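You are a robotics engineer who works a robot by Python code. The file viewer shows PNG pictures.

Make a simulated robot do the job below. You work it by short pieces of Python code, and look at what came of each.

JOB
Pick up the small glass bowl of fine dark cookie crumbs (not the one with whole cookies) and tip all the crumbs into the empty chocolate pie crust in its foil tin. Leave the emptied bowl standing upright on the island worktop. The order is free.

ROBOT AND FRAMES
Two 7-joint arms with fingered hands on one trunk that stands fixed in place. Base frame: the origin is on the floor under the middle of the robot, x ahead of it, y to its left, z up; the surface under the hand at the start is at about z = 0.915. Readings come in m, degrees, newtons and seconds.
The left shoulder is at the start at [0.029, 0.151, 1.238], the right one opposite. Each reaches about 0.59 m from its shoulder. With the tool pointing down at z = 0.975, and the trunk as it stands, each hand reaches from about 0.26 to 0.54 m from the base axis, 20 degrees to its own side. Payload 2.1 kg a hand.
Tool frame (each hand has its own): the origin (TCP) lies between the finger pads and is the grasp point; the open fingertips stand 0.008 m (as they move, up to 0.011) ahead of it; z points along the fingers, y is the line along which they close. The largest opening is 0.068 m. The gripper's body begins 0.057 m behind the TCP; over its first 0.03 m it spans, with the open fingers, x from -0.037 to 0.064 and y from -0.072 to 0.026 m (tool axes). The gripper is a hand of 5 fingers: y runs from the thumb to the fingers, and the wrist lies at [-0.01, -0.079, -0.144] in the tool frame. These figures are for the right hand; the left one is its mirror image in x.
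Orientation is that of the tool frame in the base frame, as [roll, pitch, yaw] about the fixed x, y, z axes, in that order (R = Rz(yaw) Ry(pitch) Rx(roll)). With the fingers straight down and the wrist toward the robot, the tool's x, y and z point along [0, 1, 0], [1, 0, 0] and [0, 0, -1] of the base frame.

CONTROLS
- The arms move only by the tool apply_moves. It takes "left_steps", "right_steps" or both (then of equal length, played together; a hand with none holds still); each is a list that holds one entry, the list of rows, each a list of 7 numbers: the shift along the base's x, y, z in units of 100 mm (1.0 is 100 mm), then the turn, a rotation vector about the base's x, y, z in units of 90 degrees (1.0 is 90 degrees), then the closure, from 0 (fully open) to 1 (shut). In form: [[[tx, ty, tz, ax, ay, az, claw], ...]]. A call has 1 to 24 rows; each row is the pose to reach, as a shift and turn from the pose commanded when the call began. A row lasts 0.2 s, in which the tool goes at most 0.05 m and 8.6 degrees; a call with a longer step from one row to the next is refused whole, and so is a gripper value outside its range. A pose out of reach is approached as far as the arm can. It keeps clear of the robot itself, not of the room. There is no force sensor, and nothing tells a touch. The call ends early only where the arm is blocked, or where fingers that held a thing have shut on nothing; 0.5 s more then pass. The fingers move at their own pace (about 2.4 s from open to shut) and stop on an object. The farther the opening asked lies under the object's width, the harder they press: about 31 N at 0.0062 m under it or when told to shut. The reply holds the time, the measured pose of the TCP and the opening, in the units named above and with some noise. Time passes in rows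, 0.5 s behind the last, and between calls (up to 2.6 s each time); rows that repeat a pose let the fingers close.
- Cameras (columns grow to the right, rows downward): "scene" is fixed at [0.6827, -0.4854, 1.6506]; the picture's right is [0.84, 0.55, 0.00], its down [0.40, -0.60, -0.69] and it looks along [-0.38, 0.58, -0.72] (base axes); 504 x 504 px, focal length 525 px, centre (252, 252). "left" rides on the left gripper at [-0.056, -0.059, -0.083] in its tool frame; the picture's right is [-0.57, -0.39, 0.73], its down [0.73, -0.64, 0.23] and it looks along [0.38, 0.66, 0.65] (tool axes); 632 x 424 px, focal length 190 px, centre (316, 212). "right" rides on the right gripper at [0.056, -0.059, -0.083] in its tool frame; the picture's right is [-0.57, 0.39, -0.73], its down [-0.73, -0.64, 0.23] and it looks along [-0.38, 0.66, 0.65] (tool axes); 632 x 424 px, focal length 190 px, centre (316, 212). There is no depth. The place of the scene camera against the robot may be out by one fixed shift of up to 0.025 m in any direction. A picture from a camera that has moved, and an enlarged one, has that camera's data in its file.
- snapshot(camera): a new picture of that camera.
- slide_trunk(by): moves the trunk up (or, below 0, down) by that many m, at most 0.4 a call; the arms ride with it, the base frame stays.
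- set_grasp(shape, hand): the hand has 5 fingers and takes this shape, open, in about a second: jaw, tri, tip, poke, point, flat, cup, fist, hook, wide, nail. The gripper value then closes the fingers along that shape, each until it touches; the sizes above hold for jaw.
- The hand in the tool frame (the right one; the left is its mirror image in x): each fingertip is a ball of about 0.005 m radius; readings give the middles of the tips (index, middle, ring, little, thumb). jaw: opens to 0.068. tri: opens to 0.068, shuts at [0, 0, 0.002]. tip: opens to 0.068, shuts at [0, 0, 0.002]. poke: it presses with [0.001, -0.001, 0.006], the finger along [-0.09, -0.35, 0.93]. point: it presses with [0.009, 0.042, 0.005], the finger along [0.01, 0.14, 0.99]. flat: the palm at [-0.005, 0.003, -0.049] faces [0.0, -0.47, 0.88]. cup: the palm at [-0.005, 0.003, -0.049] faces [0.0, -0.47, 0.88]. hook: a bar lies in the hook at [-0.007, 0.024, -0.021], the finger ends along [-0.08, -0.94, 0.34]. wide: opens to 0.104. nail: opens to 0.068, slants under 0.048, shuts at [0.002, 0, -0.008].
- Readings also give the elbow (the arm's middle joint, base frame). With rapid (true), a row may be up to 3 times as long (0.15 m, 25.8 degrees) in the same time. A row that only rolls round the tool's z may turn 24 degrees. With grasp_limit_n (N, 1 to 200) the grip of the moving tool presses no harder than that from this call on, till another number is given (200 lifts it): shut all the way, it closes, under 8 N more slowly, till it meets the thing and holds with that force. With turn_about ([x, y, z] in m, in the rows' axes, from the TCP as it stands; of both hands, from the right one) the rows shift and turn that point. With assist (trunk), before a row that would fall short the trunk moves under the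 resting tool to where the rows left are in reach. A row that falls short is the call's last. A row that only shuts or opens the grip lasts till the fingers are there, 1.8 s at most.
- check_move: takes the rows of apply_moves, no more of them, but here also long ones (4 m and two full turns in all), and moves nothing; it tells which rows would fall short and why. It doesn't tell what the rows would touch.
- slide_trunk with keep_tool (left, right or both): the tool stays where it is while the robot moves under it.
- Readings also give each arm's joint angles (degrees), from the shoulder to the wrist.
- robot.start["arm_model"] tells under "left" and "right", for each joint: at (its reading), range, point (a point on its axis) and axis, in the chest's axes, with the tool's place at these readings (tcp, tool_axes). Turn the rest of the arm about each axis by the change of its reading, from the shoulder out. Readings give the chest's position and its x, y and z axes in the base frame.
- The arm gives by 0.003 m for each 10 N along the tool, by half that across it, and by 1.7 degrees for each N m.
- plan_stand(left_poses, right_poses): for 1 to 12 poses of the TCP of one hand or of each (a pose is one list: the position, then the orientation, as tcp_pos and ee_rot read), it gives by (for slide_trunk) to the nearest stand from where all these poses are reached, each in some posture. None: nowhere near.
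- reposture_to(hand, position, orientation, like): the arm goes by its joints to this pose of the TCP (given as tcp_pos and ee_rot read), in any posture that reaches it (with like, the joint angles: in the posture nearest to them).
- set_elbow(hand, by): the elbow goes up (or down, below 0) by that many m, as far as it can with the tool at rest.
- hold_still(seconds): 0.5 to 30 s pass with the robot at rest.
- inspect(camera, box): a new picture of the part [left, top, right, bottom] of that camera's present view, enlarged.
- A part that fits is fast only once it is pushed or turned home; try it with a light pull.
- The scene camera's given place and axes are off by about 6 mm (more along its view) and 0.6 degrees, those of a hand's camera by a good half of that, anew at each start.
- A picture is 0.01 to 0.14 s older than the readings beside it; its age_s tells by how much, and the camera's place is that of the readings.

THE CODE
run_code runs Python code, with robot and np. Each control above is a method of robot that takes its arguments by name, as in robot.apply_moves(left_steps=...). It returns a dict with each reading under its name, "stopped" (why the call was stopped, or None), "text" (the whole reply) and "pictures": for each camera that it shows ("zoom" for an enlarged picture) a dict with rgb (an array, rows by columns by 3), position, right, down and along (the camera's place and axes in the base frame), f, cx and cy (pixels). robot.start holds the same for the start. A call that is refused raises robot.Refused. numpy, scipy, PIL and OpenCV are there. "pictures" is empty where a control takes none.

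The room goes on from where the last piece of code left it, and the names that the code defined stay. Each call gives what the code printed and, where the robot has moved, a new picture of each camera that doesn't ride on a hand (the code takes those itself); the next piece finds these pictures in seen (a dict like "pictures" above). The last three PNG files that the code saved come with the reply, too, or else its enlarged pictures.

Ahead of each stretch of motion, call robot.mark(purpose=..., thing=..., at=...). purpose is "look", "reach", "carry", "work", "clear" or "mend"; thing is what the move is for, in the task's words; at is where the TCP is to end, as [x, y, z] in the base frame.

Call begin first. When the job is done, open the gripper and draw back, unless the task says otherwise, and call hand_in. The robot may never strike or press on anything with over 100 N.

Request:
begin()

```text
The code runs in /workdir/runs/start0.
time: 0.0
left_tcp_pos: [0.3292, 0.2026, 1.2174]
left_ee_rot: [-179.9, 0.0, 90.1]
left_grip_width: 0.0678
left_shape: jaw
left_fingertips: [[-0.004, 0.0374, 0.0024], [0.0069, 0.0393, 0.0033], [0.0178, 0.0385, -0.0001], [0.0279, 0.0369, -0.0122], [-0.0001, -0.0386, 0.0003]]
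left_joint angles: [70.9, 52.6, -23.9, 119.3, 67.0, -115.6, 42.0]
left_elbow: [0.1676, 0.3162, 1.2107]
right_tcp_pos: [0.4073, -0.0814, 1.2953]
right_ee_rot: [-179.8, 0.1, 90.0]
right_grip_width: 0.0677
right_shape: jaw
right_fingertips: [[0.0039, 0.0376, 0.0016], [-0.0069, 0.0391, 0.0028], [-0.0184, 0.0387, -0.0006], [-0.0285, 0.0371, -0.0117], [-0.0006, -0.0391, 0.0006]]
right_joint angles: [101.0, 17.0, -43.9, 76.6, 51.4, -114.7, 39.4]
right_elbow: [0.2346, -0.1955, 1.2896]
trunk travel left (down, up): [-0.478, 0.426]
chest position: [0.0129, 0.0007, 1.2392]
chest axes: [[0.9991, 0.0003, -0.0426], [-0.0004, 1.0, -0.0009], [0.0426, 0.0009, 0.9991]]
at 0 s; pictures: scene
```

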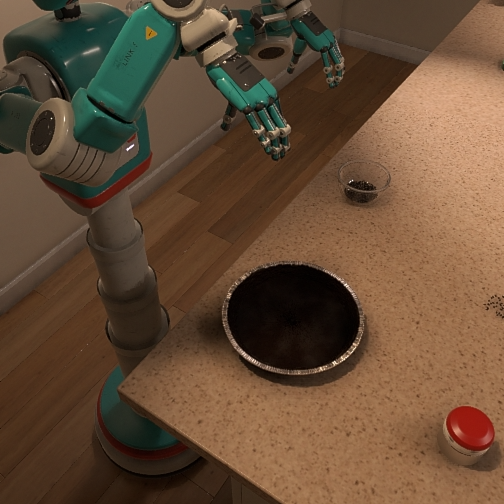

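```python
from PIL import Image
import json
print(robot.start.keys())
print(robot.start['arm_model'])
for k,v in robot.start['pictures'].items():
    print(k,{a:b for a,b in v.items() if a!='rgb'})
z=robot.inspect(camera='scene',box=[322,142,406,226])
Image.fromarray(z['pictures']['zoom']['rgb']).save('z1.png')
print({a:b for a,b in z['pictures']['zoom'].items() if a!='rgb'})
L0=robot.snapshot(camera='left'); R0=robot.snapshot(camera='right')
Image.fromarray(L0['pictures']['left']['rgb']).save('l0.png')
Image.fromarray(R0['pictures']['right']['rgb']).save('r0.png')
print({a:b for a,b in L0['pictures']['left'].items() if a!='rgb'})
print({a:b for a,b in R0['pictures']['right'].items() if a!='rgb'})
```

```text
dict_keys(['stopped', 'text', 'time', 'left_tcp_pos', 'left_ee_rot', 'left_grip_width', 'left_shape', 'left_fingertips', 'left_joint angles', 'left_elbow', 'right_tcp_pos', 'right_ee_rot', 'right_grip_width', 'right_shape', 'right_fingertips', 'right_joint angles', 'right_elbow', 'trunk travel left (down, up)', 'chest position', 'chest axes', 'pictures', 'arm_model'])
{'left': {'at': [70.91, 52.57, -23.92, 119.32, 67.0, -115.57, 41.99], 'range': [[-66.0, 170.0], [-23.0, 147.0], [-147.0, 147.0], [2.0, 144.0], [-164.0, 164.0], [-115.0, 115.0], [-172.0, 172.0]], 'point': [[0.0146, 0.0905, 0.0002], [0.0146, 0.1497, 0.0002], [0.0523, 0.2017, -0.0126], [0.1554, 0.3169, -0.0232], [0.1912, 0.2924, 0.0309], [0.2243, 0.2096, 0.135], [0.2594, 0.2096, 0.0926]], 'axis': [[0.0, -1.0, -0.0009], [0.323, -0.0009, 0.9464], [-0.5751, -0.7944, 0.1956], [0.556, -0.5549, -0.6188], [-0.2415, 0.6045, -0.7591], [-0.5147, -0.743, -0.4278], [-0.6378, -0.0016, 0.7702]], 'slides': [False, False, False, False, False, False, False], 'tcp': [0.31, 0.1999, -0.0051], 'tool_axes': [[-0.0007, 1.0, 0.0015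], [0.9989, 0.0007, 0.0459], [0.0459, 0.0015, -0.9989]]}, 'right': {'at': [100.97, 16.98, -43.88, 76.61, 51.41, -114.67, 39.38], 'range': [[-66.0, 170.0], [-23.0, 147.0], [-147.0, 147.0], [2.0, 144.0], [-164.0, 164.0], [-115.0, 115.0], [-172.0, 172.0]], 'point': [[0.0146, -0.0928, 0.0], [0.0146, -0.152, 0.0], [0.0761, -0.1711, 0.0121], [0.221, -0.199, 0.0595], [0.2614, -0.1729, 0.1093], [0.299, -0.0939, 0.2149], [0.3341, -0.0938, 0.1725]], 'axis': [[0.0, -1.0, -0.0009], [0.1946, 0.0009, -0.9809], [0.9381, -0.2922, 0.1858], [-0.3413, -0.69, 0.6383], [0.274, 0.5766, 0.7697], [0.4898, -0.7725, 0.4042], [0.6377, 0.0013, -0.7703]], 'slides': [False, False, False, False, False, False, False], 'tcp': [0.3847, -0.0838, 0.0748], 'tool_axes': [[-0.0014, 1.0, 0.0005], [0.999, 0.0014, 0.0458], [0.0458, 0.0005, -0.999]]}}
scene {'position': array([ 0.6827, -0.4854,  1.6506]), 'right': array([0.8355, 0.5496, 0.    ]), 'down': array([ 0.3967, -0.603 , -0.6921]), 'along': array([-0.3803,  0.5782, -0.7218]), 'f': 525.1, 'cx': 252.0, 'cy': 252.0, 'age_s': 0.099}
right {'position': array([ 0.3484, -0.0271,  1.3777]), 'right': array([ 0.39  , -0.565 ,  0.7272]), 'down': array([-0.639 , -0.7345, -0.2281]), 'along': array([ 0.663 , -0.3758, -0.6475]), 'f': 190.5, 'cx': 316.0, 'cy': 212.0, 'age_s': 0.066}
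left {'position': array([0.2696, 0.1465, 1.3003]), 'right': array([-0.3874, -0.5657, -0.7279]), 'down': array([-0.6411,  0.7327, -0.2282]), 'along': array([ 0.6625,  0.3782, -0.6466]), 'f': 190.5, 'cx': 316.0, 'cy': 212.0, 'age_s': 0.071}
{'position': array([ 0.6827, -0.4854,  1.6506]), 'right': array([0.8355, 0.5496, 0.    ]), 'down': array([ 0.3967, -0.603 , -0.6921]), 'along': array([-0.3803,  0.5782, -0.7218]), 'f': 3150.7, 'cx': -420.0, 'cy': 660.0, 'age_s': 0.099}
{'position': array([0.2696, 0.1465, 1.3003]), 'right': array([-0.3874, -0.5657, -0.7279]), 'down': array([-0.6411,  0.7327, -0.2282]), 'along': array([ 0.6625,  0.3782, -0.6466]), 'f': 190.5, 'cx': 316.0, 'cy': 212.0, 'age_s': 0.071}
{'position': array([ 0.3484, -0.0271,  1.3777]), 'right': array([ 0.39  , -0.565 ,  0.7272]), 'down': array([-0.639 , -0.7345, -0.2281]), 'along': array([ 0.663 , -0.3758, -0.6475]), 'f': 190.5, 'cx': 316.0, 'cy': 212.0, 'age_s': 0.066}
at 0 s; pictures: z1.png, l0.png, r0.png
```

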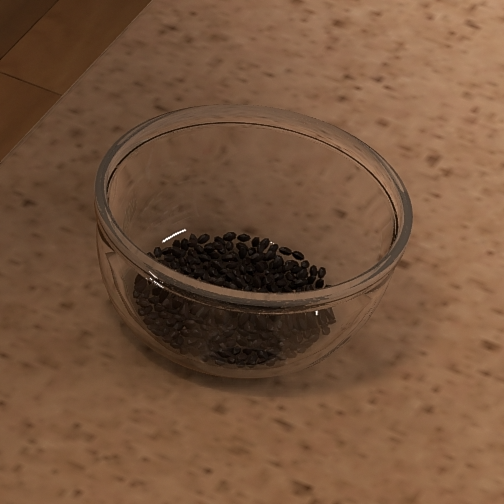

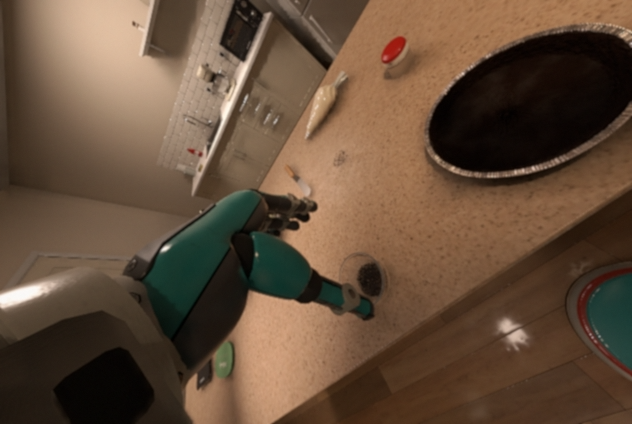

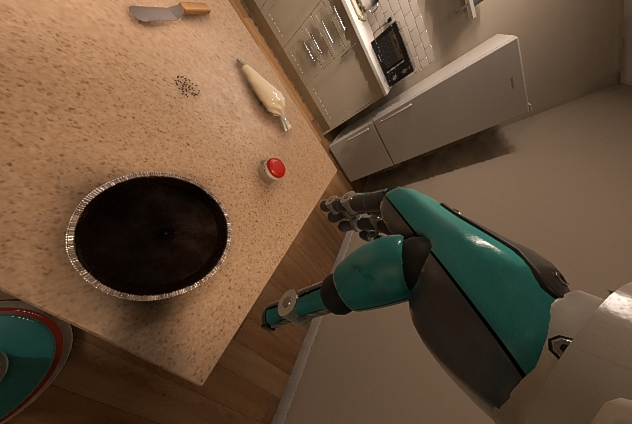

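```python
def cam(p): return {a:b for a,b in p.items() if a!='rgb'}
def ray(c,u,v):
    d=np.array(c['along'])+np.array(c['right'])*(u-c['cx'])/c['f']+np.array(c['down'])*(v-c['cy'])/c['f']
    return np.array(c['position']),d/np.linalg.norm(d)
def onz(c,u,v,z):
    o,d=ray(c,u,v); return o+d*(z-o[2])/d[2]
def proj(c,P):
    P=np.atleast_2d(P)-np.array(c['position'])
    z=P@np.array(c['along'])
    return np.stack([c['cx']+c['f']*(P@np.array(c['right']))/z,c['cy']+c['f']*(P@np.array(c['down']))/z],1)
def save(p,n): Image.fromarray(p['rgb']).save(n)
zb=z['pictures']['zoom']
zl=robot.inspect(camera='left',box=[320,232,410,322])['pictures']['zoom']; save(zl,'zl.png')
zt=robot.inspect(camera='scene',box=[205,230,385,410])['pictures']['zoom']; save(zt,'zt.png')
zr=robot.inspect(camera='right',box=[50,140,250,340])['pictures']['zoom']; save(zr,'zr.png')
print(cam(zl),zl['rgb'].shape,cam(zr),zr['rgb'].shape)
S0=robot.start['pictures']['scene']
for uv in [(119,390),(478,0),(300,504),(360,198),(293,320),(468,445),(497,305)]:
    print(uv,onz(S0,*uv,0.915))
```

```text
{'position': array([0.2696, 0.1465, 1.3003]), 'right': array([-0.3874, -0.5657, -0.7279]), 'down': array([-0.6411,  0.7327, -0.2282]), 'along': array([ 0.6625,  0.3782, -0.6466]), 'f': 897.3, 'cx': 85.2, 'cy': -94.2, 'age_s': 0.071} (424, 632, 3) {'position': array([ 0.3484, -0.0271,  1.3777]), 'right': array([ 0.39  , -0.565 ,  0.7272]), 'down': array([-0.639 , -0.7345, -0.2281]), 'along': array([ 0.663 , -0.3758, -0.6475]), 'f': 403.8, 'cx': 667.9, 'cy': 152.6, 'age_s': 0.066} (424, 632, 3)
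(119, 390) [ 0.28574285 -0.25705605  0.915     ]
(478, 0) [0.28420827 1.59900065 0.915     ]
(300, 504) [ 0.60345048 -0.24875701  0.915     ]
(360, 198) [0.40089251 0.36622698 0.915     ]
(293, 320) [0.44364996 0.00688026 0.915     ]
(468, 445) [ 0.76497988 -0.04634767  0.915     ]
(497, 305) [0.72875625 0.2335792  0.915     ]
at 0 s; pictures: zl.png, zt.png, zr.png
```

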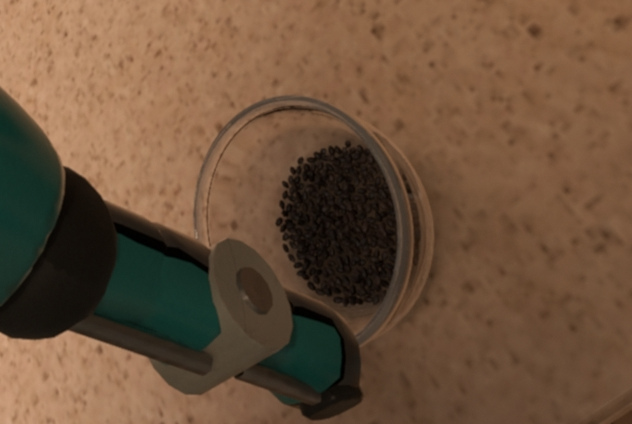

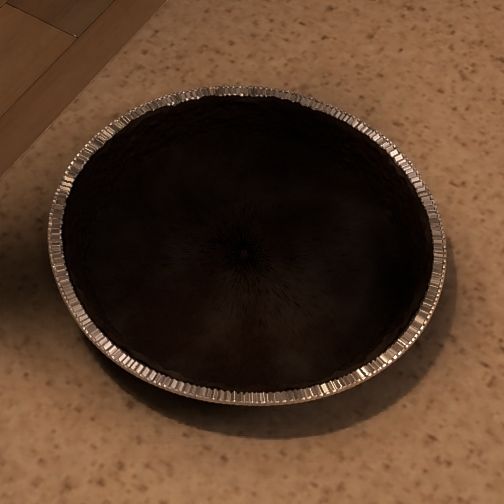

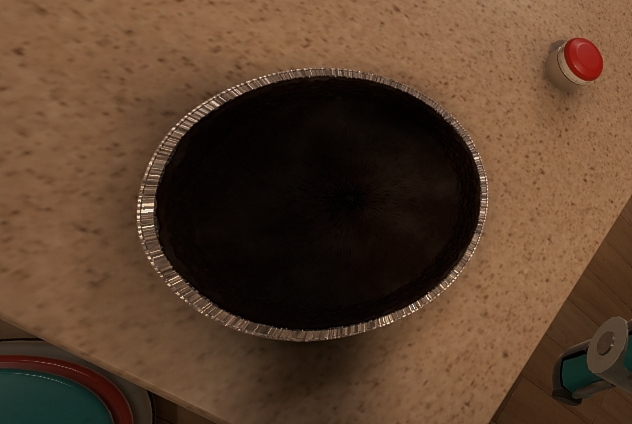

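```python
from scipy.optimize import least_squares
from scipy.spatial.transform import Rotation as Rot
import cv2
Lc=L0['pictures']['left']; Rc=R0['pictures']['right']
bowl_s=[(95,195),(103,163),(130,131),(170,111),(225,103),(290,113),(345,137),(390,173),(412,220),(402,254),(370,283),(320,301),(262,305),(200,293),(150,270),(112,236)]
bowl_l=[(195,205),(201,168),(222,130),(250,107),(290,96),(330,104),(368,131),(398,174),(412,225),(409,272),(392,312),(365,342)]
tin_s=[(48,235),(60,181),(100,130),(160,96),(235,84),(310,95),(380,132),(425,185),(446,255),(433,315),(390,367),(330,396),(255,406),(170,394),(105,357),(62,298)]
tin_r=[(137,212),(148,165),(185,115),(240,83),(320,68),(390,79),(445,110),(478,152),(489,200),(478,250),(440,297),(380,329),(305,341),(235,331),(175,295),(146,255)]
tin_l=[(425,140),(432,110),(460,74),(500,48),(550,29),(600,23),(440,166),(480,179),(530,173),(580,153),(620,127)]
def adj(c,p):
    c=dict(cam(c)); R=Rot.from_rotvec(p[3:6]).as_matrix()
    c['position']=np.array(c['position'])+p[:3]
    for k in('right','down','along'): c[k]=R@np.array(c[k])
    return c
def circ_res(c,pts,C):
    out=[]
    for u,v in pts:
        P=onz(c,u,v,C[2]); out.append(np.hypot(P[0]-C[0],P[1]-C[1])-C[3])
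    return np.array(out)
def pt_res(c,uv,P):
    o,d=ray(c,*uv); w=P-o; return w-d*(w@d)
def res(x):
    ps,pl,pr=x[0:6],x[6:12],x[12:18]; B=x[18:22];T=x[22:26];K=np.r_[x[26:28],x[34]];Lid=x[28:31];Tc=x[31:34]
    r=[ps[:3]/0.014,ps[3:]/0.008,pl[:3]/0.003,pl[3:]/0.005,pr[:3]/0.003,pr[3:]/0.005,[(x[34]-0.915)/0.003]]
    r+=[circ_res(adj(zb,ps),bowl_s,B)/0.0007,circ_res(adj(zl,pl),bowl_l,B)/0.0007]
    r+=[circ_res(adj(zt,ps),tin_s,T)/0.001,circ_res(adj(zr,pr),tin_r,T)/0.001,circ_res(adj(Lc,pl),tin_l,T)/0.002]
    r+=[pt_res(adj(S0,ps),(119,390),K)/0.002,pt_res(adj(Rc,pr),(203,385),K)/0.002]
    r+=[pt_res(adj(S0,ps),(469.5,427),Lid)/0.002,pt_res(adj(zr,pr),(584,58),Lid)/0.002,pt_res(adj(Lc,pl),(393.5,48.5),Lid)/0.003]
    r+=[pt_res(adj(zt,ps),(245,254),Tc)/0.002,pt_res(adj(zr,pr),(351,198),Tc)/0.002]
    return np.concatenate(r)
x0=np.r_[np.zeros(18),0.41,0.33,0.97,0.055,0.45,-0.01,0.95,0.115,0.285,-0.257,0.76,-0.05,0.96,0.45,-0.01,0.92,0.915]
sol=least_squares(res,x0); x=sol.x
np.set_printoptions(precision=4,suppress=True,linewidth=150)
sd=np.sqrt(np.diag(np.linalg.inv(sol.jac.T@sol.jac)))
print('cams',x[:18].reshape(3,6)); print('bowl',x[18:22],sd[18:22]);print('tin',x[22:26],sd[22:26]);print(x[26:],sol.cost)
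PS=x[:6].copy()
zz=robot.inspect(camera='left',box=[170,320,270,420])['pictures']['zoom']; save(zz,'zz.png')
zh=robot.inspect(camera='scene',box=[180,0,360,180])['pictures']['zoom']; save(zh,'zh.png')
zc0=robot.inspect(camera='scene',box=[280,150,504,374])['pictures']['zoom']; save(zc0,'zc0.png')
```

```text
cams [[-0.011  -0.005  -0.0158 -0.0084 -0.0163  0.0061]
 [ 0.0001 -0.0017  0.0045 -0.0096 -0.0021 -0.0003]
 [ 0.0004  0.0019 -0.0028  0.0029 -0.0015 -0.0016]]
bowl [0.4018 0.3332 0.9645 0.0529] [0.0028 0.0038 0.0041 0.0006]
tin [ 0.4515 -0.0301  0.9475  0.1143] [0.0028 0.0027 0.0038 0.0011]
[ 0.2966 -0.2771  0.7482 -0.0734  0.9692  0.4525 -0.0295  0.9254  0.9141] 31.43673954081417
at 0 s; pictures: zz.png, zh.png, zc0.png
```

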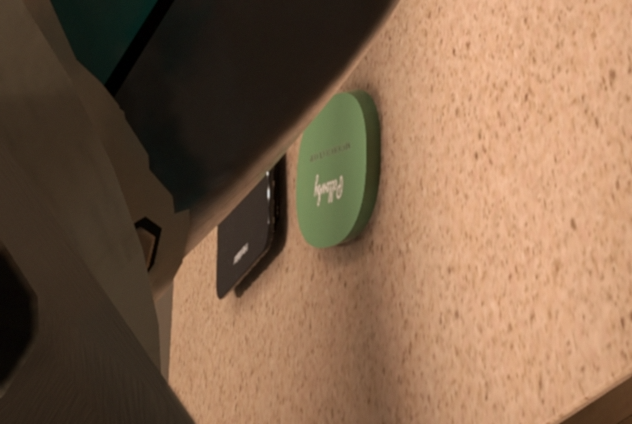

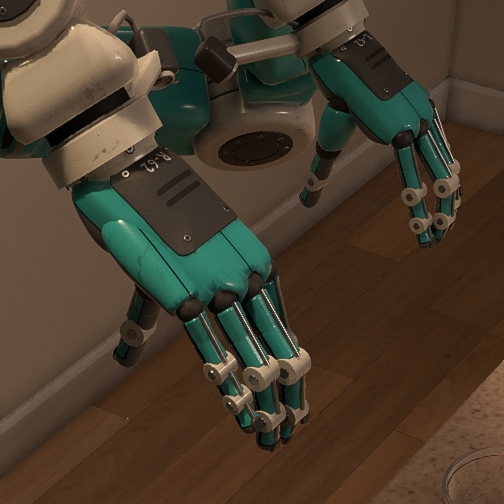

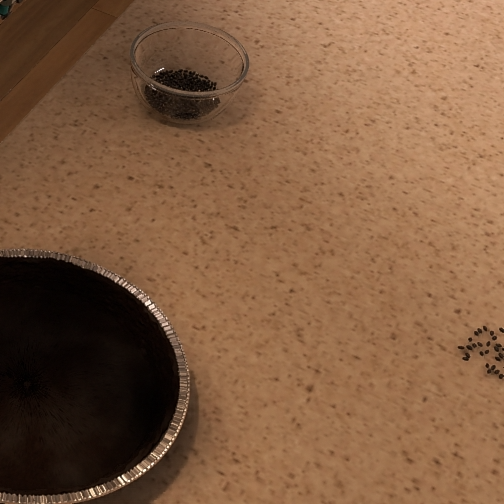

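```python
B=x[18:22].copy(); T=x[22:26].copy()
cb=adj(zb,PS)
im=cv2.resize(np.clip(zb['rgb'].astype(float)*1.7,0,255).astype(np.uint8),None,fx=2,fy=2,interpolation=cv2.INTER_CUBIC)
Image.fromarray(im).save('b_raw.png')
a=np.linspace(0,2*np.pi,90)
for dz,r in [(0,0.0529),(0.008,0.051),(0.016,0.0485),(0.024,0.0455),(0.032,0.041),(0.040,0.034),(0.049,0.022)]:
    P=np.stack([B[0]+r*np.cos(a),B[1]+r*np.sin(a),np.full_like(a,B[2]-dz)],1)
    for u,v in proj(cb,P)*2: cv2.circle(im,(int(u),int(v)),1,(0,255,0),-1)
Image.fromarray(im).save('b_ov.png')

AM=robot.start['arm_model']
def fk(q,side='left',chest=None):
    m=AM[side]; cp,ca=chest if chest else (robot.start['chest position'],robot.start['chest axes'])
    cp=np.array(cp); C=np.array(ca).T
    R=np.eye(3); t=np.zeros(3); pts=[]
    for i in range(7):
        p=np.array(m['point'][i]); ax=np.array(m['axis'][i]); ax=ax/np.linalg.norm(ax)
        pts.append(cp+C@(R@p+t))
        Ri=Rot.from_rotvec(ax*np.radians(q[i]-m['at'][i])).as_matrix()
        t=t+R@(p-Ri@p); R=R@Ri
    return cp+C@(R@np.array(m['tcp'])+t), C@R@np.array(m['tool_axes']).T, np.array(pts)
print(fk(AM['left']['at'])); print(fk(AM['right']['at'],'right'))
```

```text
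(array([0.3223, 0.2007, 1.2207]), array([[-0.001 ,  1.    ,  0.0033],
       [ 1.    ,  0.001 ,  0.0006],
       [ 0.0006,  0.0033, -1.    ]]), array([[0.0275, 0.0912, 1.2387],
       [0.0274, 0.1504, 1.2386],
       [0.0645, 0.2024, 1.2242],
       [0.167 , 0.3176, 1.2091],
       [0.2051, 0.2932, 1.2617],
       [0.2427, 0.2105, 1.3643],
       [0.2759, 0.2105, 1.3205]]))
(array([ 0.4005, -0.0829,  1.2976]), array([[-0.0018,  1.0001,  0.0032],
       [ 1.    ,  0.0017, -0.0004],
       [-0.0003,  0.0032, -1.0001]]), array([[ 0.0275, -0.0921,  1.2387],
       [ 0.0275, -0.1513,  1.2387],
       [ 0.0895, -0.1704,  1.2482],
       [ 0.2363, -0.1982,  1.2894],
       [ 0.2788, -0.172 ,  1.3374],
       [ 0.3208, -0.0929,  1.4413],
       [ 0.3541, -0.0928,  1.3974]]))
at 0 s; pictures: b_raw.png, b_ov.png
```

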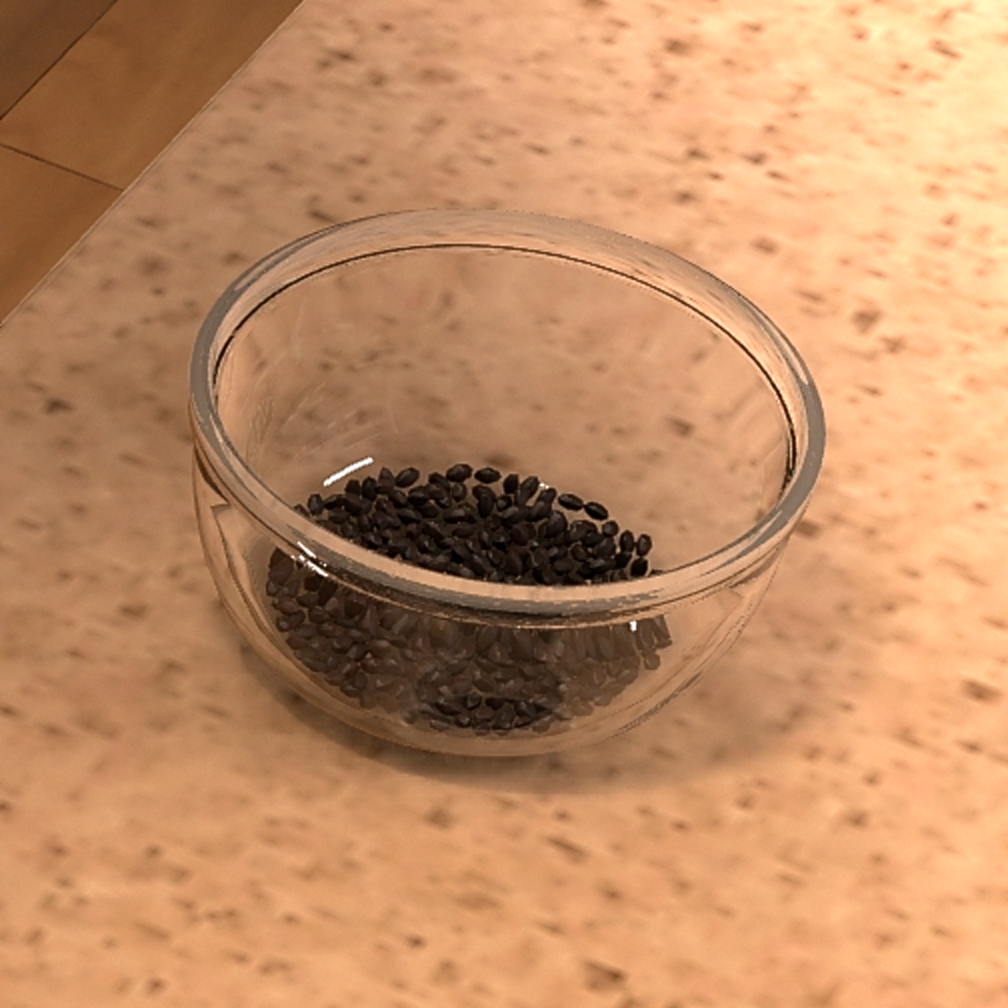

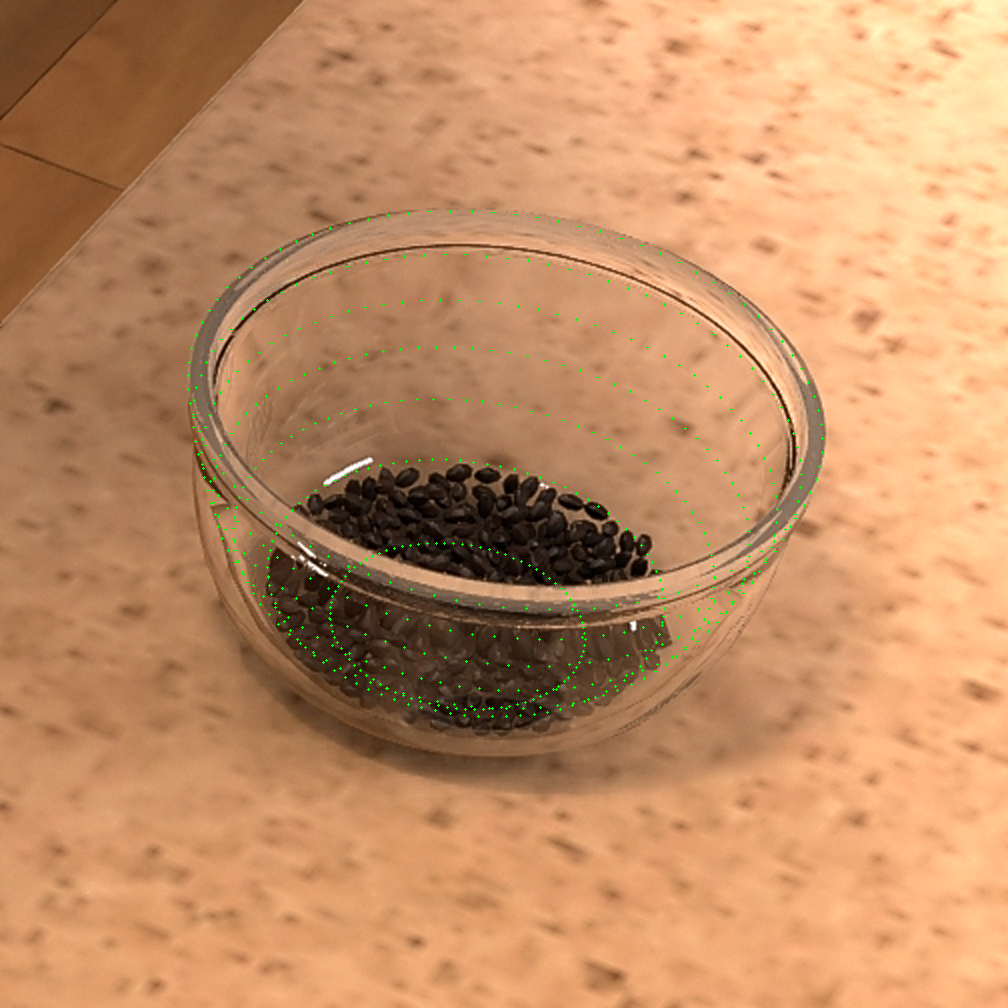

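```python
def Rz(a): return Rot.from_euler('z',a,degrees=True).as_matrix()
def Ry(a): return Rot.from_euler('y',a,degrees=True).as_matrix()
Rdown=np.array([[0,1,0],[1,0,0],[0,0,-1.]]).T
def eul(R): return Rot.from_matrix(R).as_euler('xyz',degrees=True)
def Rof(e): return Rot.from_euler('xyz',e,degrees=True).as_matrix()
# bowl frame: origin rim centre, x from grip to centre, z up
TILT=10
Rg=Ry(-TILT)@Rdown
pg=np.array([-0.049,-0.003,-0.014])
def tcp_of(pb,Rb): return pb+Rb@pg, Rb@Rg
def pour_pose(lip,psi,beta,tilt,r=0.052):
    Rb=Rz(psi)@Ry(tilt)@Rz(-beta)
    l=Rz(beta)@np.array([r,0,0])
    return np.array(lip)-Rb@l,Rb
def rows_for(poses,p0,R0,claw):
    rows=[]
    for i,(p,R) in enumerate(poses):
        c=claw[i] if hasattr(claw,'__len__') else claw
        rows.append([float(v) for v in np.r_[(p-p0)*10,Rot.from_matrix(R@R0.T).as_rotvec()/(np.pi/2),c]])
    return rows
rng=np.array(AM['left']['range']); mid=rng.mean(1); half=(rng[:,1]-rng[:,0])/2
def ik(p,R,q0,w=0.002):
    def f(q):
        pp,RR,pts=fk(q)
        return np.r_[(pp+[0.007,0.002,-0.003]-p)*100,Rot.from_matrix(RR@R.T).as_rotvec()*20,w*(q-q0),0.1*((q-mid)/half)**3]
    s=least_squares(f,np.clip(q0,rng[:,0]+.1,rng[:,1]-.1),bounds=(rng[:,0],rng[:,1]))
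    return s.x,np.linalg.norm(s.fun[:6])
p0=np.array(robot.start['left_tcp_pos']); R0=Rof(robot.start['left_ee_rot'])
Bc=np.array([0.402,0.333,0.968])
for theta,beta,psi in [(0,-50,-90),(-20,-50,-90),(-20,-45,-110),(-20,-60,-90),(-20,-35,-130)]:
    poses=[tcp_of(Bc+[0,0,.06],Rz(theta)),tcp_of(Bc,Rz(theta)),tcp_of(Bc+[0,0,.07],Rz(theta))]
    for t,zl_ in [(0,1.03),(30,1.0),(60,0.98),(90,0.965),(110,0.965),(130,0.965)]:
        poses.append(tcp_of(*pour_pose([0.452,-0.01,zl_],psi,beta,t)))
    q=np.array(AM['left']['at']); print('==',theta,beta,psi)
    for p,R in poses:
        q,e=ik(p,R,q); pts=fk(q)[2]
        print(np.round(q),round(e,2),'tcp',p.round(3),'elb',pts[3].round(3),'wr',pts[5].round(3),'cam',(p+R@[-0.056,-0.059,-0.083]).round(3))
    print(robot.check_move(left_steps=[rows_for(poses,p0,R0,0.5)])['text'])
```

```text
1.103] wr [0.333 0.065 1.179] cam [0.321 0.035 1.092]
[  62.    2.  -63.   76.   11. -104.   -7.] 0.0 tcp [0.413 0.043 1.043] elb [0.223 0.134 1.139] wr [ 0.333 -0.033  1.174] cam [ 0.321 -0.017  1.082]
[  71.  -23.  -90.   36.   14. -101.  -10.] 0.97 tcp [0.413 0.004 1.046] elb [0.206 0.042 1.171] wr [ 0.325 -0.117  1.126] cam [ 0.321 -0.067  1.05 ]
[  64.  -23.  -90.   40.   -5. -108.  -22.] 4.89 tcp [ 0.413 -0.025  1.046] elb [0.196 0.042 1.148] wr [ 0.295 -0.127  1.094] cam [ 0.321 -0.093  1.025]
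[  54.  -23.  -90.   39.  -28. -109.  -37.] 8.26 tcp [ 0.413 -0.051  1.036] elb [0.178 0.042 1.121] wr [ 0.27  -0.125  1.05 ] cam [ 0.321 -0.109  0.993]
left hand would fall short: row 7, 8, 9 (row 7: joint 2 at its end (1 is at the shoulder); short by 0.007 m and 5.0 degrees; no clear posture reaches the last pose from here; with assist the robot looks for a place from which the rows are in reach)
left fingertips at the last pose, as now bent (base frame): [[0.437, -0.039, 1.014], [0.445, -0.043, 1.021], [0.451, -0.051, 1.025], [0.455, -0.067, 1.025], [0.381, -0.063, 1.062]]
== -20 -50 -90
[ 10.  46.  19.  86.  70. -70. -38.] 0.0 tcp [0.355 0.347 1.014] elb [0.071 0.314 1.099] wr [0.255 0.389 1.145] cam [0.268 0.319 1.085]
[ 10.  41.  16.  75.  70. -62. -49.] 0.0 tcp [0.355 0.347 0.954] elb [0.072 0.299 1.083] wr [0.255 0.389 1.085] cam [0.268 0.319 1.025]
[ 10.  49.  18.  87.  72. -70. -35.] 0.0 tcp [0.355 0.347 1.024] elb [0.07  0.321 1.106] wr [0.255 0.389 1.155] cam [0.268 0.319 1.095]
[ 33.  16. -19.  96.  40. -74. -16.] 0.0 tcp [0.413 0.071 1.016] elb [0.156 0.204 1.068] wr [0.333 0.143 1.147] cam [0.321 0.075 1.087]
[ 46.  14. -39.  94.  20. -91.  -9.] 0.0 tcp [0.413 0.067 1.028] elb [0.192 0.187 1.097] wr [0.333 0.065 1.179] cam [0.321 0.035 1.092]
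[  60.    1.  -60.   76.    7. -104.  -10.] 0.0 tcp [0.413 0.043 1.043] elb [0.22  0.131 1.134] wr [ 0.333 -0.033  1.174] cam [ 0.321 -0.017  1.082]
[  71.  -23.  -90.   36.   14. -101.  -10.] 0.97 tcp [0.413 0.004 1.046] elb [0.206 0.042 1.171] wr [ 0.325 -0.117  1.126] cam [ 0.321 -0.067  1.05 ]
[  64.  -23.  -90.   40.   -5. -108.  -22.] 4.89 tcp [ 0.413 -0.025  1.046] elb [0.196 0.042 1.148] wr [ 0.295 -0.127  1.094] cam [ 0.321 -0.093  1.025]
[  54.  -23.  -90.   39.  -28. -109.  -37.] 8.26 tcp [ 0.413 -0.051  1.036] elb [0.178 0.042 1.121] wr [ 0.27  -0.125  1.05 ] cam [ 0.321 -0.109  0.993]
left hand would fall short: row 7, 8, 9 (row 7: joint 2 at its end (1 is at the shoulder); short by 0.007 m and 5.0 degrees; no clear posture reaches the last pose from here; with assist the robot looks for a place from which the rows are in reach)
left fingertips at the last pose, as now bent (base frame): [[0.437, -0.039, 1.014], [0.445, -0.043, 1.021], [0.451, -0.051, 1.025], [0.455, -0.067, 1.025], [0.381, -0.063, 1.062]]
== -20 -45 -110
[ 10.  46.  19.  86.  70. -70. -38.] 0.0 tcp [0.355 0.347 1.014] elb [0.071 0.314 1.099] wr [0.255 0.389 1.145] cam [0.268 0.319 1.085]
[ 10.  41.  16.  75.  70. -62. -49.] 0.0 tcp [0.355 0.347 0.954] elb [0.072 0.299 1.083] wr [0.255 0.389 1.085] cam [0.268 0.319 1.025]
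[ 10.  49.  18.  87.  72. -70. -35.] 0.0 tcp [0.355 0.347 1.024] elb [0.07  0.321 1.106] wr [0.255 0.389 1.155] cam [0.268 0.319 1.095]
[ 51.  14. -18.  60.  62. -78. -56.] 0.0 tcp [0.446 0.082 1.016] elb [0.205 0.196 1.117] wr [0.405 0.178 1.147] cam [0.365 0.124 1.087]
[ 53.  15. -35.  78.  39. -82. -41.] 0.0 tcp [0.445 0.078 1.03 ] elb [0.207 0.193 1.12 ] wr [0.378 0.103 1.184] cam [0.351 0.085 1.098]
[ 60.   9. -57.  82.  17. -93. -32.] 0.0 tcp [0.436 0.054 1.046] elb [0.22  0.162 1.133] wr [0.343 0.008 1.182] cam [0.331 0.032 1.092]
[  64.   -8.  -78.   65.   -1. -101.  -29.] 0.0 tcp [0.422 0.016 1.05 ] elb [0.217 0.097 1.142] wr [ 0.31  -0.084  1.132] cam [ 0.312 -0.02   1.061]
[ 62. -23. -90.  40. -10. -99. -30.] 0.35 tcp [ 0.412 -0.012  1.049] elb [0.192 0.042 1.142] wr [ 0.29  -0.127  1.085] cam [ 0.302 -0.048  1.036]
[  51.  -23.  -90.   39.  -34. -101.  -39.] 3.41 tcp [ 0.403 -0.038  1.039] elb [0.172 0.042 1.113] wr [ 0.259 -0.125  1.037] cam [ 0.296 -0.066  1.002]
left hand would fall short: row 8, 9 (row 8: joint 2 at its end (1 is at the shoulder); short by 0.004 m and 2.0 degrees; no clear posture reaches the last pose from here; it does with the tool turned by [5.0, 15.0, -25.0] degrees about the base axes; with assist the robot looks for a place from which the rows are in reach)
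left fingertips at the last pose, as now bent (base frame): [[0.428, -0.034, 1.015], [0.435, -0.04, 1.021], [0.439, -0.05, 1.025], [0.438, -0.066, 1.025], [0.371, -0.041, 1.066]]
== -20 -60 -90
[ 10.  46.  19.  86.  70. -70. -38.] 0.0 tcp [0.355 0.347 1.014] elb [0.071 0.314 1.099] wr [0.255 0.389 1.145] cam [0.268 0.319 1.085]
[ 10.  41.  16.  75.  70. -62. -49.] 0.0 tcp [0.355 0.347 0.954] elb [0.072 0.299 1.083] wr [0.255 0.389 1.085] cam [0.268 0.319 1.025]
[ 10.  49.  18.  87.  72. -70. -35.] 0.0 tcp [0.355 0.347 1.024] elb [0.07  0.321 1.106] wr [0.255 0.389 1.155] cam [0.268 0.319 1.095]
[ 29.  12. -19. 102.  27. -76.  -5.] 0.0 tcp [0.408 0.064 1.016] elb [0.147 0.189 1.058] wr [0.317 0.122 1.147] cam [0.317 0.052 1.087]
[ 42.  10. -38.  98.   7. -92.  -2.] 0.0 tcp [0.408 0.061 1.025] elb [0.181 0.172 1.083] wr [0.317 0.047 1.169] cam [0.317 0.015 1.081]
[  54.   -2.  -58.   78.   -8. -104.   -5.] 0.0 tcp [0.408 0.039 1.037] elb [0.206 0.121 1.114] wr [ 0.317 -0.044  1.156] cam [ 0.317 -0.029  1.062]
[  67.  -23.  -90.   37.    3. -102.   -3.] 0.65 tcp [0.408 0.004 1.039] elb [0.2   0.042 1.157] wr [ 0.312 -0.12   1.105] cam [ 0.317 -0.067  1.027]
[  59.  -23.  -90.   40.  -16. -107.  -16.] 4.22 tcp [ 0.408 -0.022  1.039] elb [0.188 0.042 1.135] wr [ 0.285 -0.126  1.073] cam [ 0.317 -0.085  1.003]
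[  51.  -23.  -90.   37.  -36. -106.  -31.] 7.21 tcp [ 0.408 -0.047  1.031] elb [0.171 0.042 1.113] wr [ 0.263 -0.121  1.033] cam [ 0.317 -0.094  0.975]
left hand would fall short: row 7, 8, 9 (row 7: joint 2 at its end (1 is at the shoulder); short by 0.005 m and 4.0 degrees; no clear posture reaches the last pose from here; with assist the robot looks for a place from which the rows are in reach)
left fingertips at the last pose, as now bent (base frame): [[0.437, -0.038, 1.012], [0.443, -0.043, 1.02], [0.448, -0.051, 1.025], [0.45, -0.068, 1.026], [0.373, -0.055, 1.052]]
== -20 -35 -130
[ 10.  46.  19.  86.  70. -70. -38.] 0.0 tcp [0.355 0.347 1.014] elb [0.071 0.314 1.099] wr [0.255 0.389 1.145] cam [0.268 0.319 1.085]
[ 10.  41.  16.  75.  70. -62. -49.] 0.0 tcp [0.355 0.347 0.954] elb [0.072 0.299 1.083] wr [0.255 0.389 1.085] cam [0.268 0.319 1.025]
[ 10.  49.  18.  87.  72. -70. -35.] 0.0 tcp [0.355 0.347 1.024] elb [0.07  0.321 1.106] wr [0.255 0.389 1.155] cam [0.268 0.319 1.095]
[ 75.   5. -18.  14.  64. -83. -98.] 4.46 tcp [0.487 0.079 1.016] elb [0.243 0.163 1.196] wr [0.442 0.174 1.157] cam [0.437 0.156 1.087]
[ 78.  -0. -31.  18.  53. -76. -95.] 0.01 tcp [0.483 0.075 1.033] elb [0.245 0.137 1.207] wr [0.446 0.117 1.192] cam [0.409 0.122 1.109]
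[ 63.   8. -50.  71.  29. -85. -66.] 0.0 tcp [0.465 0.054 1.051] elb [0.226 0.16  1.146] wr [0.377 0.034 1.196] cam [0.367 0.073 1.111]
[ 61.   2. -72.  79.   2. -94. -53.] 0.0 tcp [0.438 0.02  1.055] elb [0.219 0.134 1.132] wr [ 0.309 -0.047  1.148] cam [0.325 0.022 1.083]
[ 58.  -6. -84.  71. -15. -99. -50.] 0.0 tcp [ 0.417 -0.004  1.055] elb [0.207 0.102 1.121] wr [ 0.274 -0.089  1.099] cam [ 0.301 -0.006  1.056]
[ 51. -18. -93.  48. -33. -98. -47.] 0.0 tcp [ 0.398 -0.027  1.043] elb [0.178 0.059 1.107] wr [ 0.252 -0.115  1.033] cam [ 0.285 -0.026  1.018]
left hand would fall short: row 4, 5 (row 4: the arm is stretched; short by 0.082 m and 21.0 degrees; another posture of the arm reaches the last pose; with assist the robot looks for a place from which the rows are in reach)
left fingertips at the last pose, as now bent (base frame): [[0.422, -0.026, 1.017], [0.427, -0.035, 1.021], [0.43, -0.045, 1.025], [0.424, -0.061, 1.024], [0.37, -0.025, 1.074]]
at 0 s; pictures: scene
```

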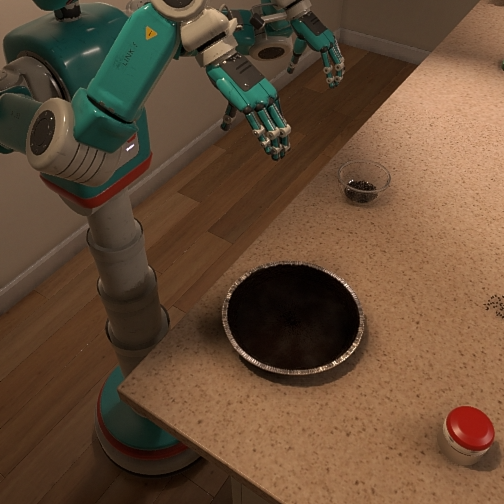

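```python
qs=np.array([33,16,-19,96,40,-74,-16.])
def lipfor(psi,z_,back=0.02): return np.array([T[0]-back*np.cos(np.radians(psi)),T[1]-back*np.sin(np.radians(psi)),z_])
for beta,ps0,ps1 in [(-50,-80,-140),(-50,-80,-160),(-40,-80,-160),(-60,-90,-150),(55,40,100),(55,40,80),(55,50,120),(45,40,100)]:
    q=qs.copy(); print('==',beta,ps0,ps1)
    for t,zl_ in [(0,1.03),(30,1.0),(60,0.98),(90,0.965),(110,0.965),(130,0.965)]:
        psi=ps0+(ps1-ps0)*t/130
        p,R=tcp_of(*pour_pose(lipfor(psi,zl_),psi,beta,t))
        q,e=ik(p,R,q); pts=fk(q)[2]
        if t in(0,60,90,130): print(t,np.round(q),round(e,2),'elb',pts[3].round(2),'wr',pts[5].round(3),'cam',(p+R@[-0.056,-0.059,-0.083]).round(2))
```

```text
== -50 -80 -140
0 [ 28.  16. -21. 106.  27. -76.  -0.] 0.0 elb [0.14 0.2  1.06] wr [0.304 0.121 1.147] cam [0.3  0.05 1.09]
60 [ 59.   8. -59.  82.  13. -92. -24.] 0.0 elb [0.22 0.16 1.13] wr [0.337 0.001 1.174] cam [0.33 0.02 1.08]
90 [ 61.   2. -79.  78.  -4. -92. -31.] 0.0 elb [0.22 0.13 1.13] wr [ 0.3   -0.053  1.123] cam [0.32 0.01 1.05]
130 [ 52.  -0. -99.  70. -42. -87. -34.] 0.0 elb [0.19 0.13 1.09] wr [ 0.245 -0.054  1.014] cam [0.31 0.02 0.99]
== -50 -80 -160
0 [ 28.  16. -21. 106.  27. -76.  -0.] 0.0 elb [0.14 0.2  1.06] wr [0.304 0.121 1.147] cam [0.3  0.05 1.09]
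60 [ 59.  11. -57.  83.  17. -85. -33.] 0.0 elb [0.22 0.17 1.13] wr [0.344 0.018 1.174] cam [0.34 0.04 1.08]
90 [ 59.  10. -76.  87.  -4. -80. -40.] 0.0 elb [0.21 0.17 1.12] wr [ 0.299 -0.018  1.123] cam [0.33 0.04 1.05]
130 [ 51.  17. -96.  85. -54. -66. -31.] 0.0 elb [0.19 0.19 1.1 ] wr [0.249 0.016 1.014] cam [0.33 0.07 0.99]
== -40 -80 -160
0 [ 31.  19. -21. 101.  40. -74. -12.] 0.0 elb [0.15 0.21 1.07] wr [0.32  0.142 1.147] cam [0.31 0.07 1.09]
60 [ 65.   9. -59.  74.  27. -86. -42.] 0.0 elb [0.23 0.16 1.15] wr [0.366 0.017 1.19 ] cam [0.35 0.05 1.1 ]
90 [ 65.   7. -79.  81.   7. -84. -46.] 0.0 elb [0.23 0.15 1.14] wr [ 0.313 -0.032  1.141] cam [0.34 0.03 1.07]
130 [  56.   13. -100.   86.  -42.  -75.  -41.] 0.0 elb [0.2  0.18 1.11] wr [ 0.245 -0.006  1.027] cam [0.32 0.05 1.01]
== -60 -90 -150
0 [ 30.  15. -22. 102.  28. -74.  -2.] 0.0 elb [0.15 0.2  1.06] wr [0.316 0.122 1.147] cam [0.32 0.05 1.09]
60 [ 53.  12. -57.  88.   6. -83. -25.] 0.0 elb [0.21 0.18 1.11] wr [0.326 0.017 1.156] cam [0.33 0.03 1.06]
90 [ 53.  11. -75.  88. -16. -79. -30.] 0.0 elb [0.2  0.17 1.1 ] wr [ 0.286 -0.017  1.102] cam [0.33 0.03 1.03]
130 [ 47.  13. -94.  78. -60. -70. -22.] 0.0 elb [0.18 0.17 1.08] wr [0.248 0.002 0.997] cam [0.33 0.05 0.98]
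== 55 40 100
0 [ 27.  -6. -46. 104. -11. -86.  31.] 0.0 elb [0.13 0.11 1.05] wr [ 0.244 -0.032  1.147] cam [ 0.26 -0.1   1.09]
60 [ 36.  -6. -26.  88.  29. -79.  67.] 0.0 elb [0.17 0.12 1.07] wr [0.33  0.028 1.156] cam [ 0.37 -0.06  1.16]
90 [ 27.  -2. -16.  87.  48. -60.  72.] 0.0 elb [0.14 0.14 1.05] wr [0.331 0.08  1.101] cam [0.39 0.02 1.14]
130 [ 13.  -9.  -3.  76.  96. -39.  38.] 0.0 elb [0.09 0.12 1.03] wr [0.291 0.096 0.997] cam [0.36 0.09 1.06]
== 55 40 80
0 [ 27.  -6. -46. 104. -11. -86.  31.] 0.0 elb [0.13 0.11 1.05] wr [ 0.244 -0.032  1.147] cam [ 0.26 -0.1   1.09]
60 [ 38.  -3. -24.  86.  38. -82.  57.] 0.0 elb [0.17 0.13 1.08] wr [0.341 0.045 1.156] cam [ 0.37 -0.04  1.16]
90 [ 34.  -0. -12.  75.  62. -71.  55.] 0.0 elb [0.16 0.14 1.07] wr [0.361 0.104 1.101] cam [0.4  0.03 1.14]
130 [ 30.  -3.   3.  53.  98. -65.  37.] 0.0 elb [0.15 0.14 1.06] wr [0.344 0.141 0.997] cam [0.41 0.11 1.06]
== 55 50 120
0 [ 32. -12. -50.  94. -18. -89.  44.] 0.0 elb [0.14 0.09 1.06] wr [ 0.247 -0.067  1.147] cam [ 0.28 -0.13  1.09]
60 [ 37.  -8. -32.  87.  15. -75.  85.] 0.0 elb [0.17 0.11 1.08] wr [ 0.319 -0.003  1.156] cam [ 0.38 -0.08  1.16]
90 [ 23.  -4. -24.  93.  22. -50.  99.] 0.0 elb [0.13 0.13 1.04] wr [0.304 0.042 1.101] cam [ 0.38 -0.    1.14]
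130 [ 10.  -2. -28.  81.  33.   9. 109.] 0.0 elb [0.08 0.13 1.03] wr [0.257 0.036 0.997] cam [0.33 0.05 1.06]
== 45 40 100
0 [ 29. -10. -50.  99. -19. -90.  42.] 0.0 elb [0.14 0.09 1.06] wr [ 0.239 -0.058  1.147] cam [ 0.27 -0.12  1.09]
60 [ 42.  -8. -27.  83.  27. -86.  76.] 0.0 elb [0.18 0.11 1.09] wr [0.341 0.012 1.174] cam [ 0.39 -0.07  1.16]
90 [ 33.  -2. -16.  83.  46. -69.  82.] 0.0 elb [0.16 0.13 1.06] wr [0.347 0.077 1.123] cam [0.41 0.01 1.14]
130 [ 16.  -5.  -3.  77.  88. -44.  57.] 0.0 elb [0.1  0.13 1.03] wr [0.305 0.113 1.013] cam [0.38 0.1  1.07]
at 0 s; pictures: none, as the robot has not moved
```

```python
from scipy.spatial.transform import Slerp
THETA=-15; BETA=-45
pre=tcp_of(Bc+[-0.003,0,.05],Rz(THETA))
poses=[pre,tcp_of(Bc,Rz(THETA)),tcp_of(Bc+[0,0,.06],Rz(THETA))]
for t,zl_ in [(0,1.03),(30,1.0),(60,0.98),(90,0.965),(110,0.965),(130,0.965),(140,0.97)]:
    psi=-80-65*t/130
    poses.append(tcp_of(*pour_pose(lipfor(psi,zl_),psi,BETA,t)))
chk=robot.check_move(left_steps=[rows_for(poses,p0,R0,0.5)])['text']; print(chk)
cmd=[p0.copy(),R0.copy()]
def go(poses,claw,**kw):
    r=robot.apply_moves(left_steps=[rows_for(poses,cmd[0],cmd[1],claw)],**kw)
    cmd[0],cmd[1]=poses[-1][0].copy(),poses[-1][1].copy()
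    print('stopped',r['stopped']); print('\n'.join(l for l in r['text'].split('\n') if not l.startswith('right_')))
    print('cmd',cmd[0],eul(cmd[1]))
    return r
def sm(s): return s*s*(3-2*s)
def bez(P,s):
    P=[np.array(p,float) for p in P]
    while len(P)>1: P=[a*(1-s)+b*s for a,b in zip(P[:-1],P[1:])]
    return P[0]
def path(ctrl,R1,n):
    sl=Slerp([0,1],Rot.from_matrix([cmd[1],R1]))
    return [(bez([cmd[0]]+list(ctrl),sm(i/n)),sl(sm(i/n)).as_matrix()) for i in range(1,n+1)]
if 'would fall short' not in chk:
    robot.mark(purpose='reach',thing='small glass bowl of cookie crumbs',at=[float(v) for v in poses[1][0]])
    r1=go(path([pre[0]+[0,0,0.09],pre[0]],pre[1],10),list(np.linspace(0.04,0.4,10)))
    L1=robot.snapshot(camera='left')['pictures']['left']; save(L1,'l1.png')
    u,v=proj(L1,Bc)[0]; print(u,v)
    zl1=robot.inspect(camera='left',box=[int(u-120),int(v-80),int(u+120),int(v+81)])['pictures']['zoom']; save(zl1,'zl1.png')
    zs1=robot.inspect(camera='scene',box=[300,115,400,215])['pictures']['zoom']; save(zs1,'zs1.png')
```

```text
every row is in reach
left fingertips at the last pose, as now bent (base frame): [[0.429, -0.028, 1.014], [0.429, -0.038, 1.02], [0.426, -0.049, 1.022], [0.414, -0.06, 1.019], [0.373, -0.002, 1.06]]
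stopped None
time: 3.1
left_tcp_pos: [0.3476, 0.3417, 1.0046]
left_ee_rot: [170.0, -0.2, 74.7]
left_grip_width: 0.0403
left_shape: jaw
left_fingertips: [[-0.0041, 0.0251, 0.0027], [0.0074, 0.0248, 0.0027], [0.0182, 0.0258, 0.0001], [0.0277, 0.0268, -0.0076], [-0.001, -0.0256, 0.0018]]
left_joint angles: [10.7, 83.1, -28.1, 91.2, 100.3, -25.2, -23.7]
left_elbow: [0.0554, 0.3667, 1.205]
left joints allow a turn about the tool's z of: [80.0, 0.0]
trunk travel left (down, up): [-0.478, 0.426]
chest position: [0.0125, 0.0023, 1.2386]
chest axes: [[0.9991, -0.0001, -0.042], [0.0, 1.0, -0.0016], [0.042, 0.0016, 0.9991]]
cmd [0.3509 0.3428 1.004 ] [170.  -0.  75.]
334.30768995891106 220.07897755756608
at 3 s; pictures: scene, l1.png, zl1.png, zs1.png
```

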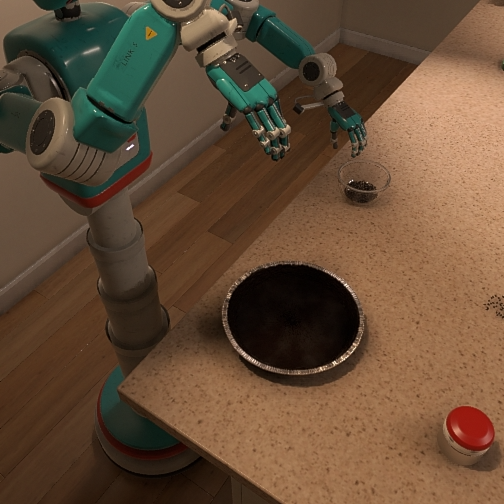

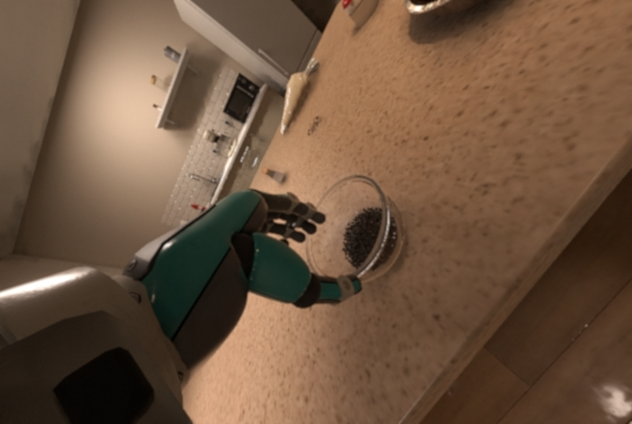

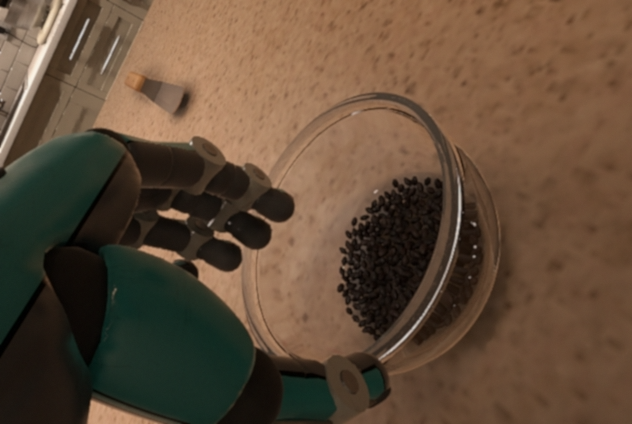

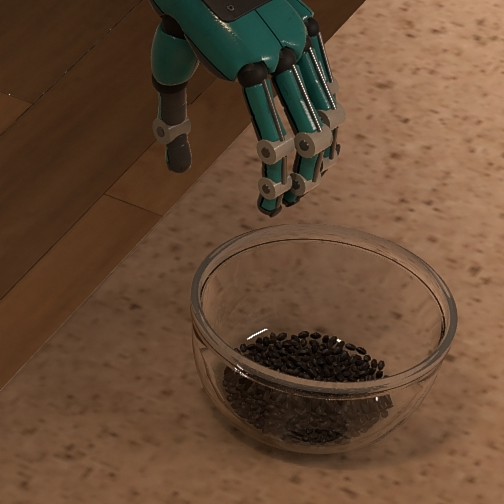

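```python
bowl_l1=[(270,174),(292,140),(320,114),(350,98),(380,92),(410,99),(437,122),(455,155),(464,200),(461,245),(445,292),(420,330),(390,358),(243,275),(245,310),(257,343)]
def tips(r): return np.array(r['left_tcp_pos'])+np.array(r['left_fingertips'])@Rof(r['left_ee_rot']).T
tp=tips(r1)
print(proj(zl1,tp)); print(proj(adj(zs1,PS),tp)); print(cam(zl1), np.array(r1['left_tcp_pos'])+Rof(r1['left_ee_rot'])@[-0.056,-0.059,-0.083])
def res2(x):
    pl=x[6:12]; Rr=Rof(r1['left_ee_rot'])@R0.T
    pl1=np.r_[Rr@pl[:3],Rr@pl[3:]]+x[35:41]
    c=adj(zl1,pl1); cs=adj(zs1,x[:6])
    r=[res(x[:35]),x[35:38]/0.001,x[38:41]/0.003,circ_res(c,bowl_l1,x[18:22])/0.0005]
    for i,uv in [(0,(277,205)),(1,(254,233)),(2,(226,255))]: r.append(pt_res(c,uv,tp[i])/0.001)
    for i,uv in [(0,(270,204)),(4,(179,160))]: r.append(pt_res(cs,uv,tp[i])/0.0015)
    return np.concatenate(r)
sol=least_squares(res2,np.r_[x[:35],np.zeros(6)]); x2=sol.x
sd=np.sqrt(np.diag(np.linalg.inv(sol.jac.T@sol.jac)))
print('cams',x2[:18].reshape(3,6),x2[35:]); print('bowl',x2[18:22],sd[18:22]);print('tin',x2[22:26],sd[22:26]);print(x2[26:35],sol.cost)
s=least_squares(lambda c:circ_res(zl1,bowl_l1,np.r_[c,0.0529]),Bc); print('hand cam alone',s.x,np.abs(s.fun).max())
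```

```text
[[268.6501 207.873 ]
 [244.6885 239.5503]
 [214.4861 262.8383]
 [172.3484 279.9352]
 [357.5429 393.2113]]
[[265.8771 196.6373]
 [284.7472 184.911 ]
 [304.9563 169.1684]
 [323.2676 143.2534]
 [175.0007 152.4922]]
{'position': array([0.2637, 0.3057, 1.0753]), 'right': array([-0.3933, -0.477 , -0.7861]), 'down': array([-0.3767,  0.8634, -0.3355]), 'along': array([ 0.8388,  0.1641, -0.5192]), 'f': 501.6, 'cx': 268.6, 'cy': 189.6, 'age_s': 0.091} [0.2628 0.3066 1.0759]
cams [[-0.015  -0.003  -0.0178 -0.0063 -0.0158  0.0053]
 [-0.0008  0.0008  0.006  -0.0061  0.0087  0.0017]
 [-0.0021  0.0045 -0.0034  0.0058  0.0024 -0.0001]] [ 0.0001  0.0001 -0.0005  0.0034  0.0051  0.0001]
bowl [0.3976 0.3382 0.9632 0.0531] [0.0009 0.0007 0.0008 0.0003]
tin [ 0.4472 -0.026   0.9458  0.1145] [0.0016 0.0017 0.0016 0.0007]
[ 0.2927 -0.2733  0.7444 -0.069   0.9658  0.4482 -0.0255  0.9239  0.9135] 50.32977449618046
hand cam alone [0.3992 0.3364 0.9616] 0.0013943726566968268
at 3 s; pictures: none, as the robot has not moved
```

```python
B=x2[18:22].copy(); T=x2[22:26].copy(); PS=x2[:6].copy()
PLt=np.r_[R0.T@x2[6:9],R0.T@x2[9:12]]+np.r_[Rof(r1['left_ee_rot']).T@x2[35:38],Rof(r1['left_ee_rot']).T@x2[38:41]]
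def adjL(c,r):
    R=Rof(r['left_ee_rot']); return adj(c,np.r_[R@PLt[:3],R@PLt[3:]])
sn=robot.snapshot(camera='left'); print(sn['text'])
cur=np.array(sn.get('left_tcp_pos',r1['left_tcp_pos'])); print(cur)
cmd[0]=(cur+np.array(r1['left_tcp_pos']))/2
Bc=np.array([0.398,0.338,0.963]); pg=np.array([-0.0485,-0.003,-0.013])
G=tcp_of(Bc,Rz(THETA))
robot.mark(purpose='reach',thing='small glass bowl of cookie crumbs',at=[float(v) for v in G[0]])
r2=go(path([G[0]],G[1],5),[0.42,0.46,0.52,0.58,0.62])
def shots(tag,r,box=[300,125,400,225]):
    a=robot.inspect(camera='left',box=[210,110,450,311])['pictures']['zoom']; save(a,f'zl{tag}.png')
    b=robot.inspect(camera='scene',box=box)['pictures']['zoom']; save(b,f'zs{tag}.png')
    return a,b
zl2,zs2=shots(2,r2)
```

```text
taken
[0.3476 0.3417 1.0046]
stopped None
time: 4.6
left_tcp_pos: [0.3519, 0.3467, 0.9524]
left_ee_rot: [169.8, -0.1, 74.8]
left_grip_width: 0.0274
left_shape: jaw
left_fingertips: [[-0.0032, 0.0179, 0.0017], [0.0065, 0.0182, 0.0024], [0.0184, 0.0181, 0.0001], [0.0282, 0.0187, -0.0079], [-0.0003, -0.018, 0.0021]]
left_joint angles: [11.4, 70.3, -27.7, 79.1, 101.2, -26.2, -37.2]
left_elbow: [0.0621, 0.3515, 1.158]
left joints allow a turn about the tool's z of: [50.0, 0.0]
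trunk travel left (down, up): [-0.478, 0.426]
chest position: [0.0126, 0.0022, 1.2386]
chest axes: [[0.9991, -0.0001, -0.0421], [0.0, 1.0, -0.0016], [0.0421, 0.0016, 0.9991]]
cmd [0.3504 0.3477 0.95  ] [170.  -0.  75.]
at 5 s; pictures: scene, zl2.png, zs2.png
```

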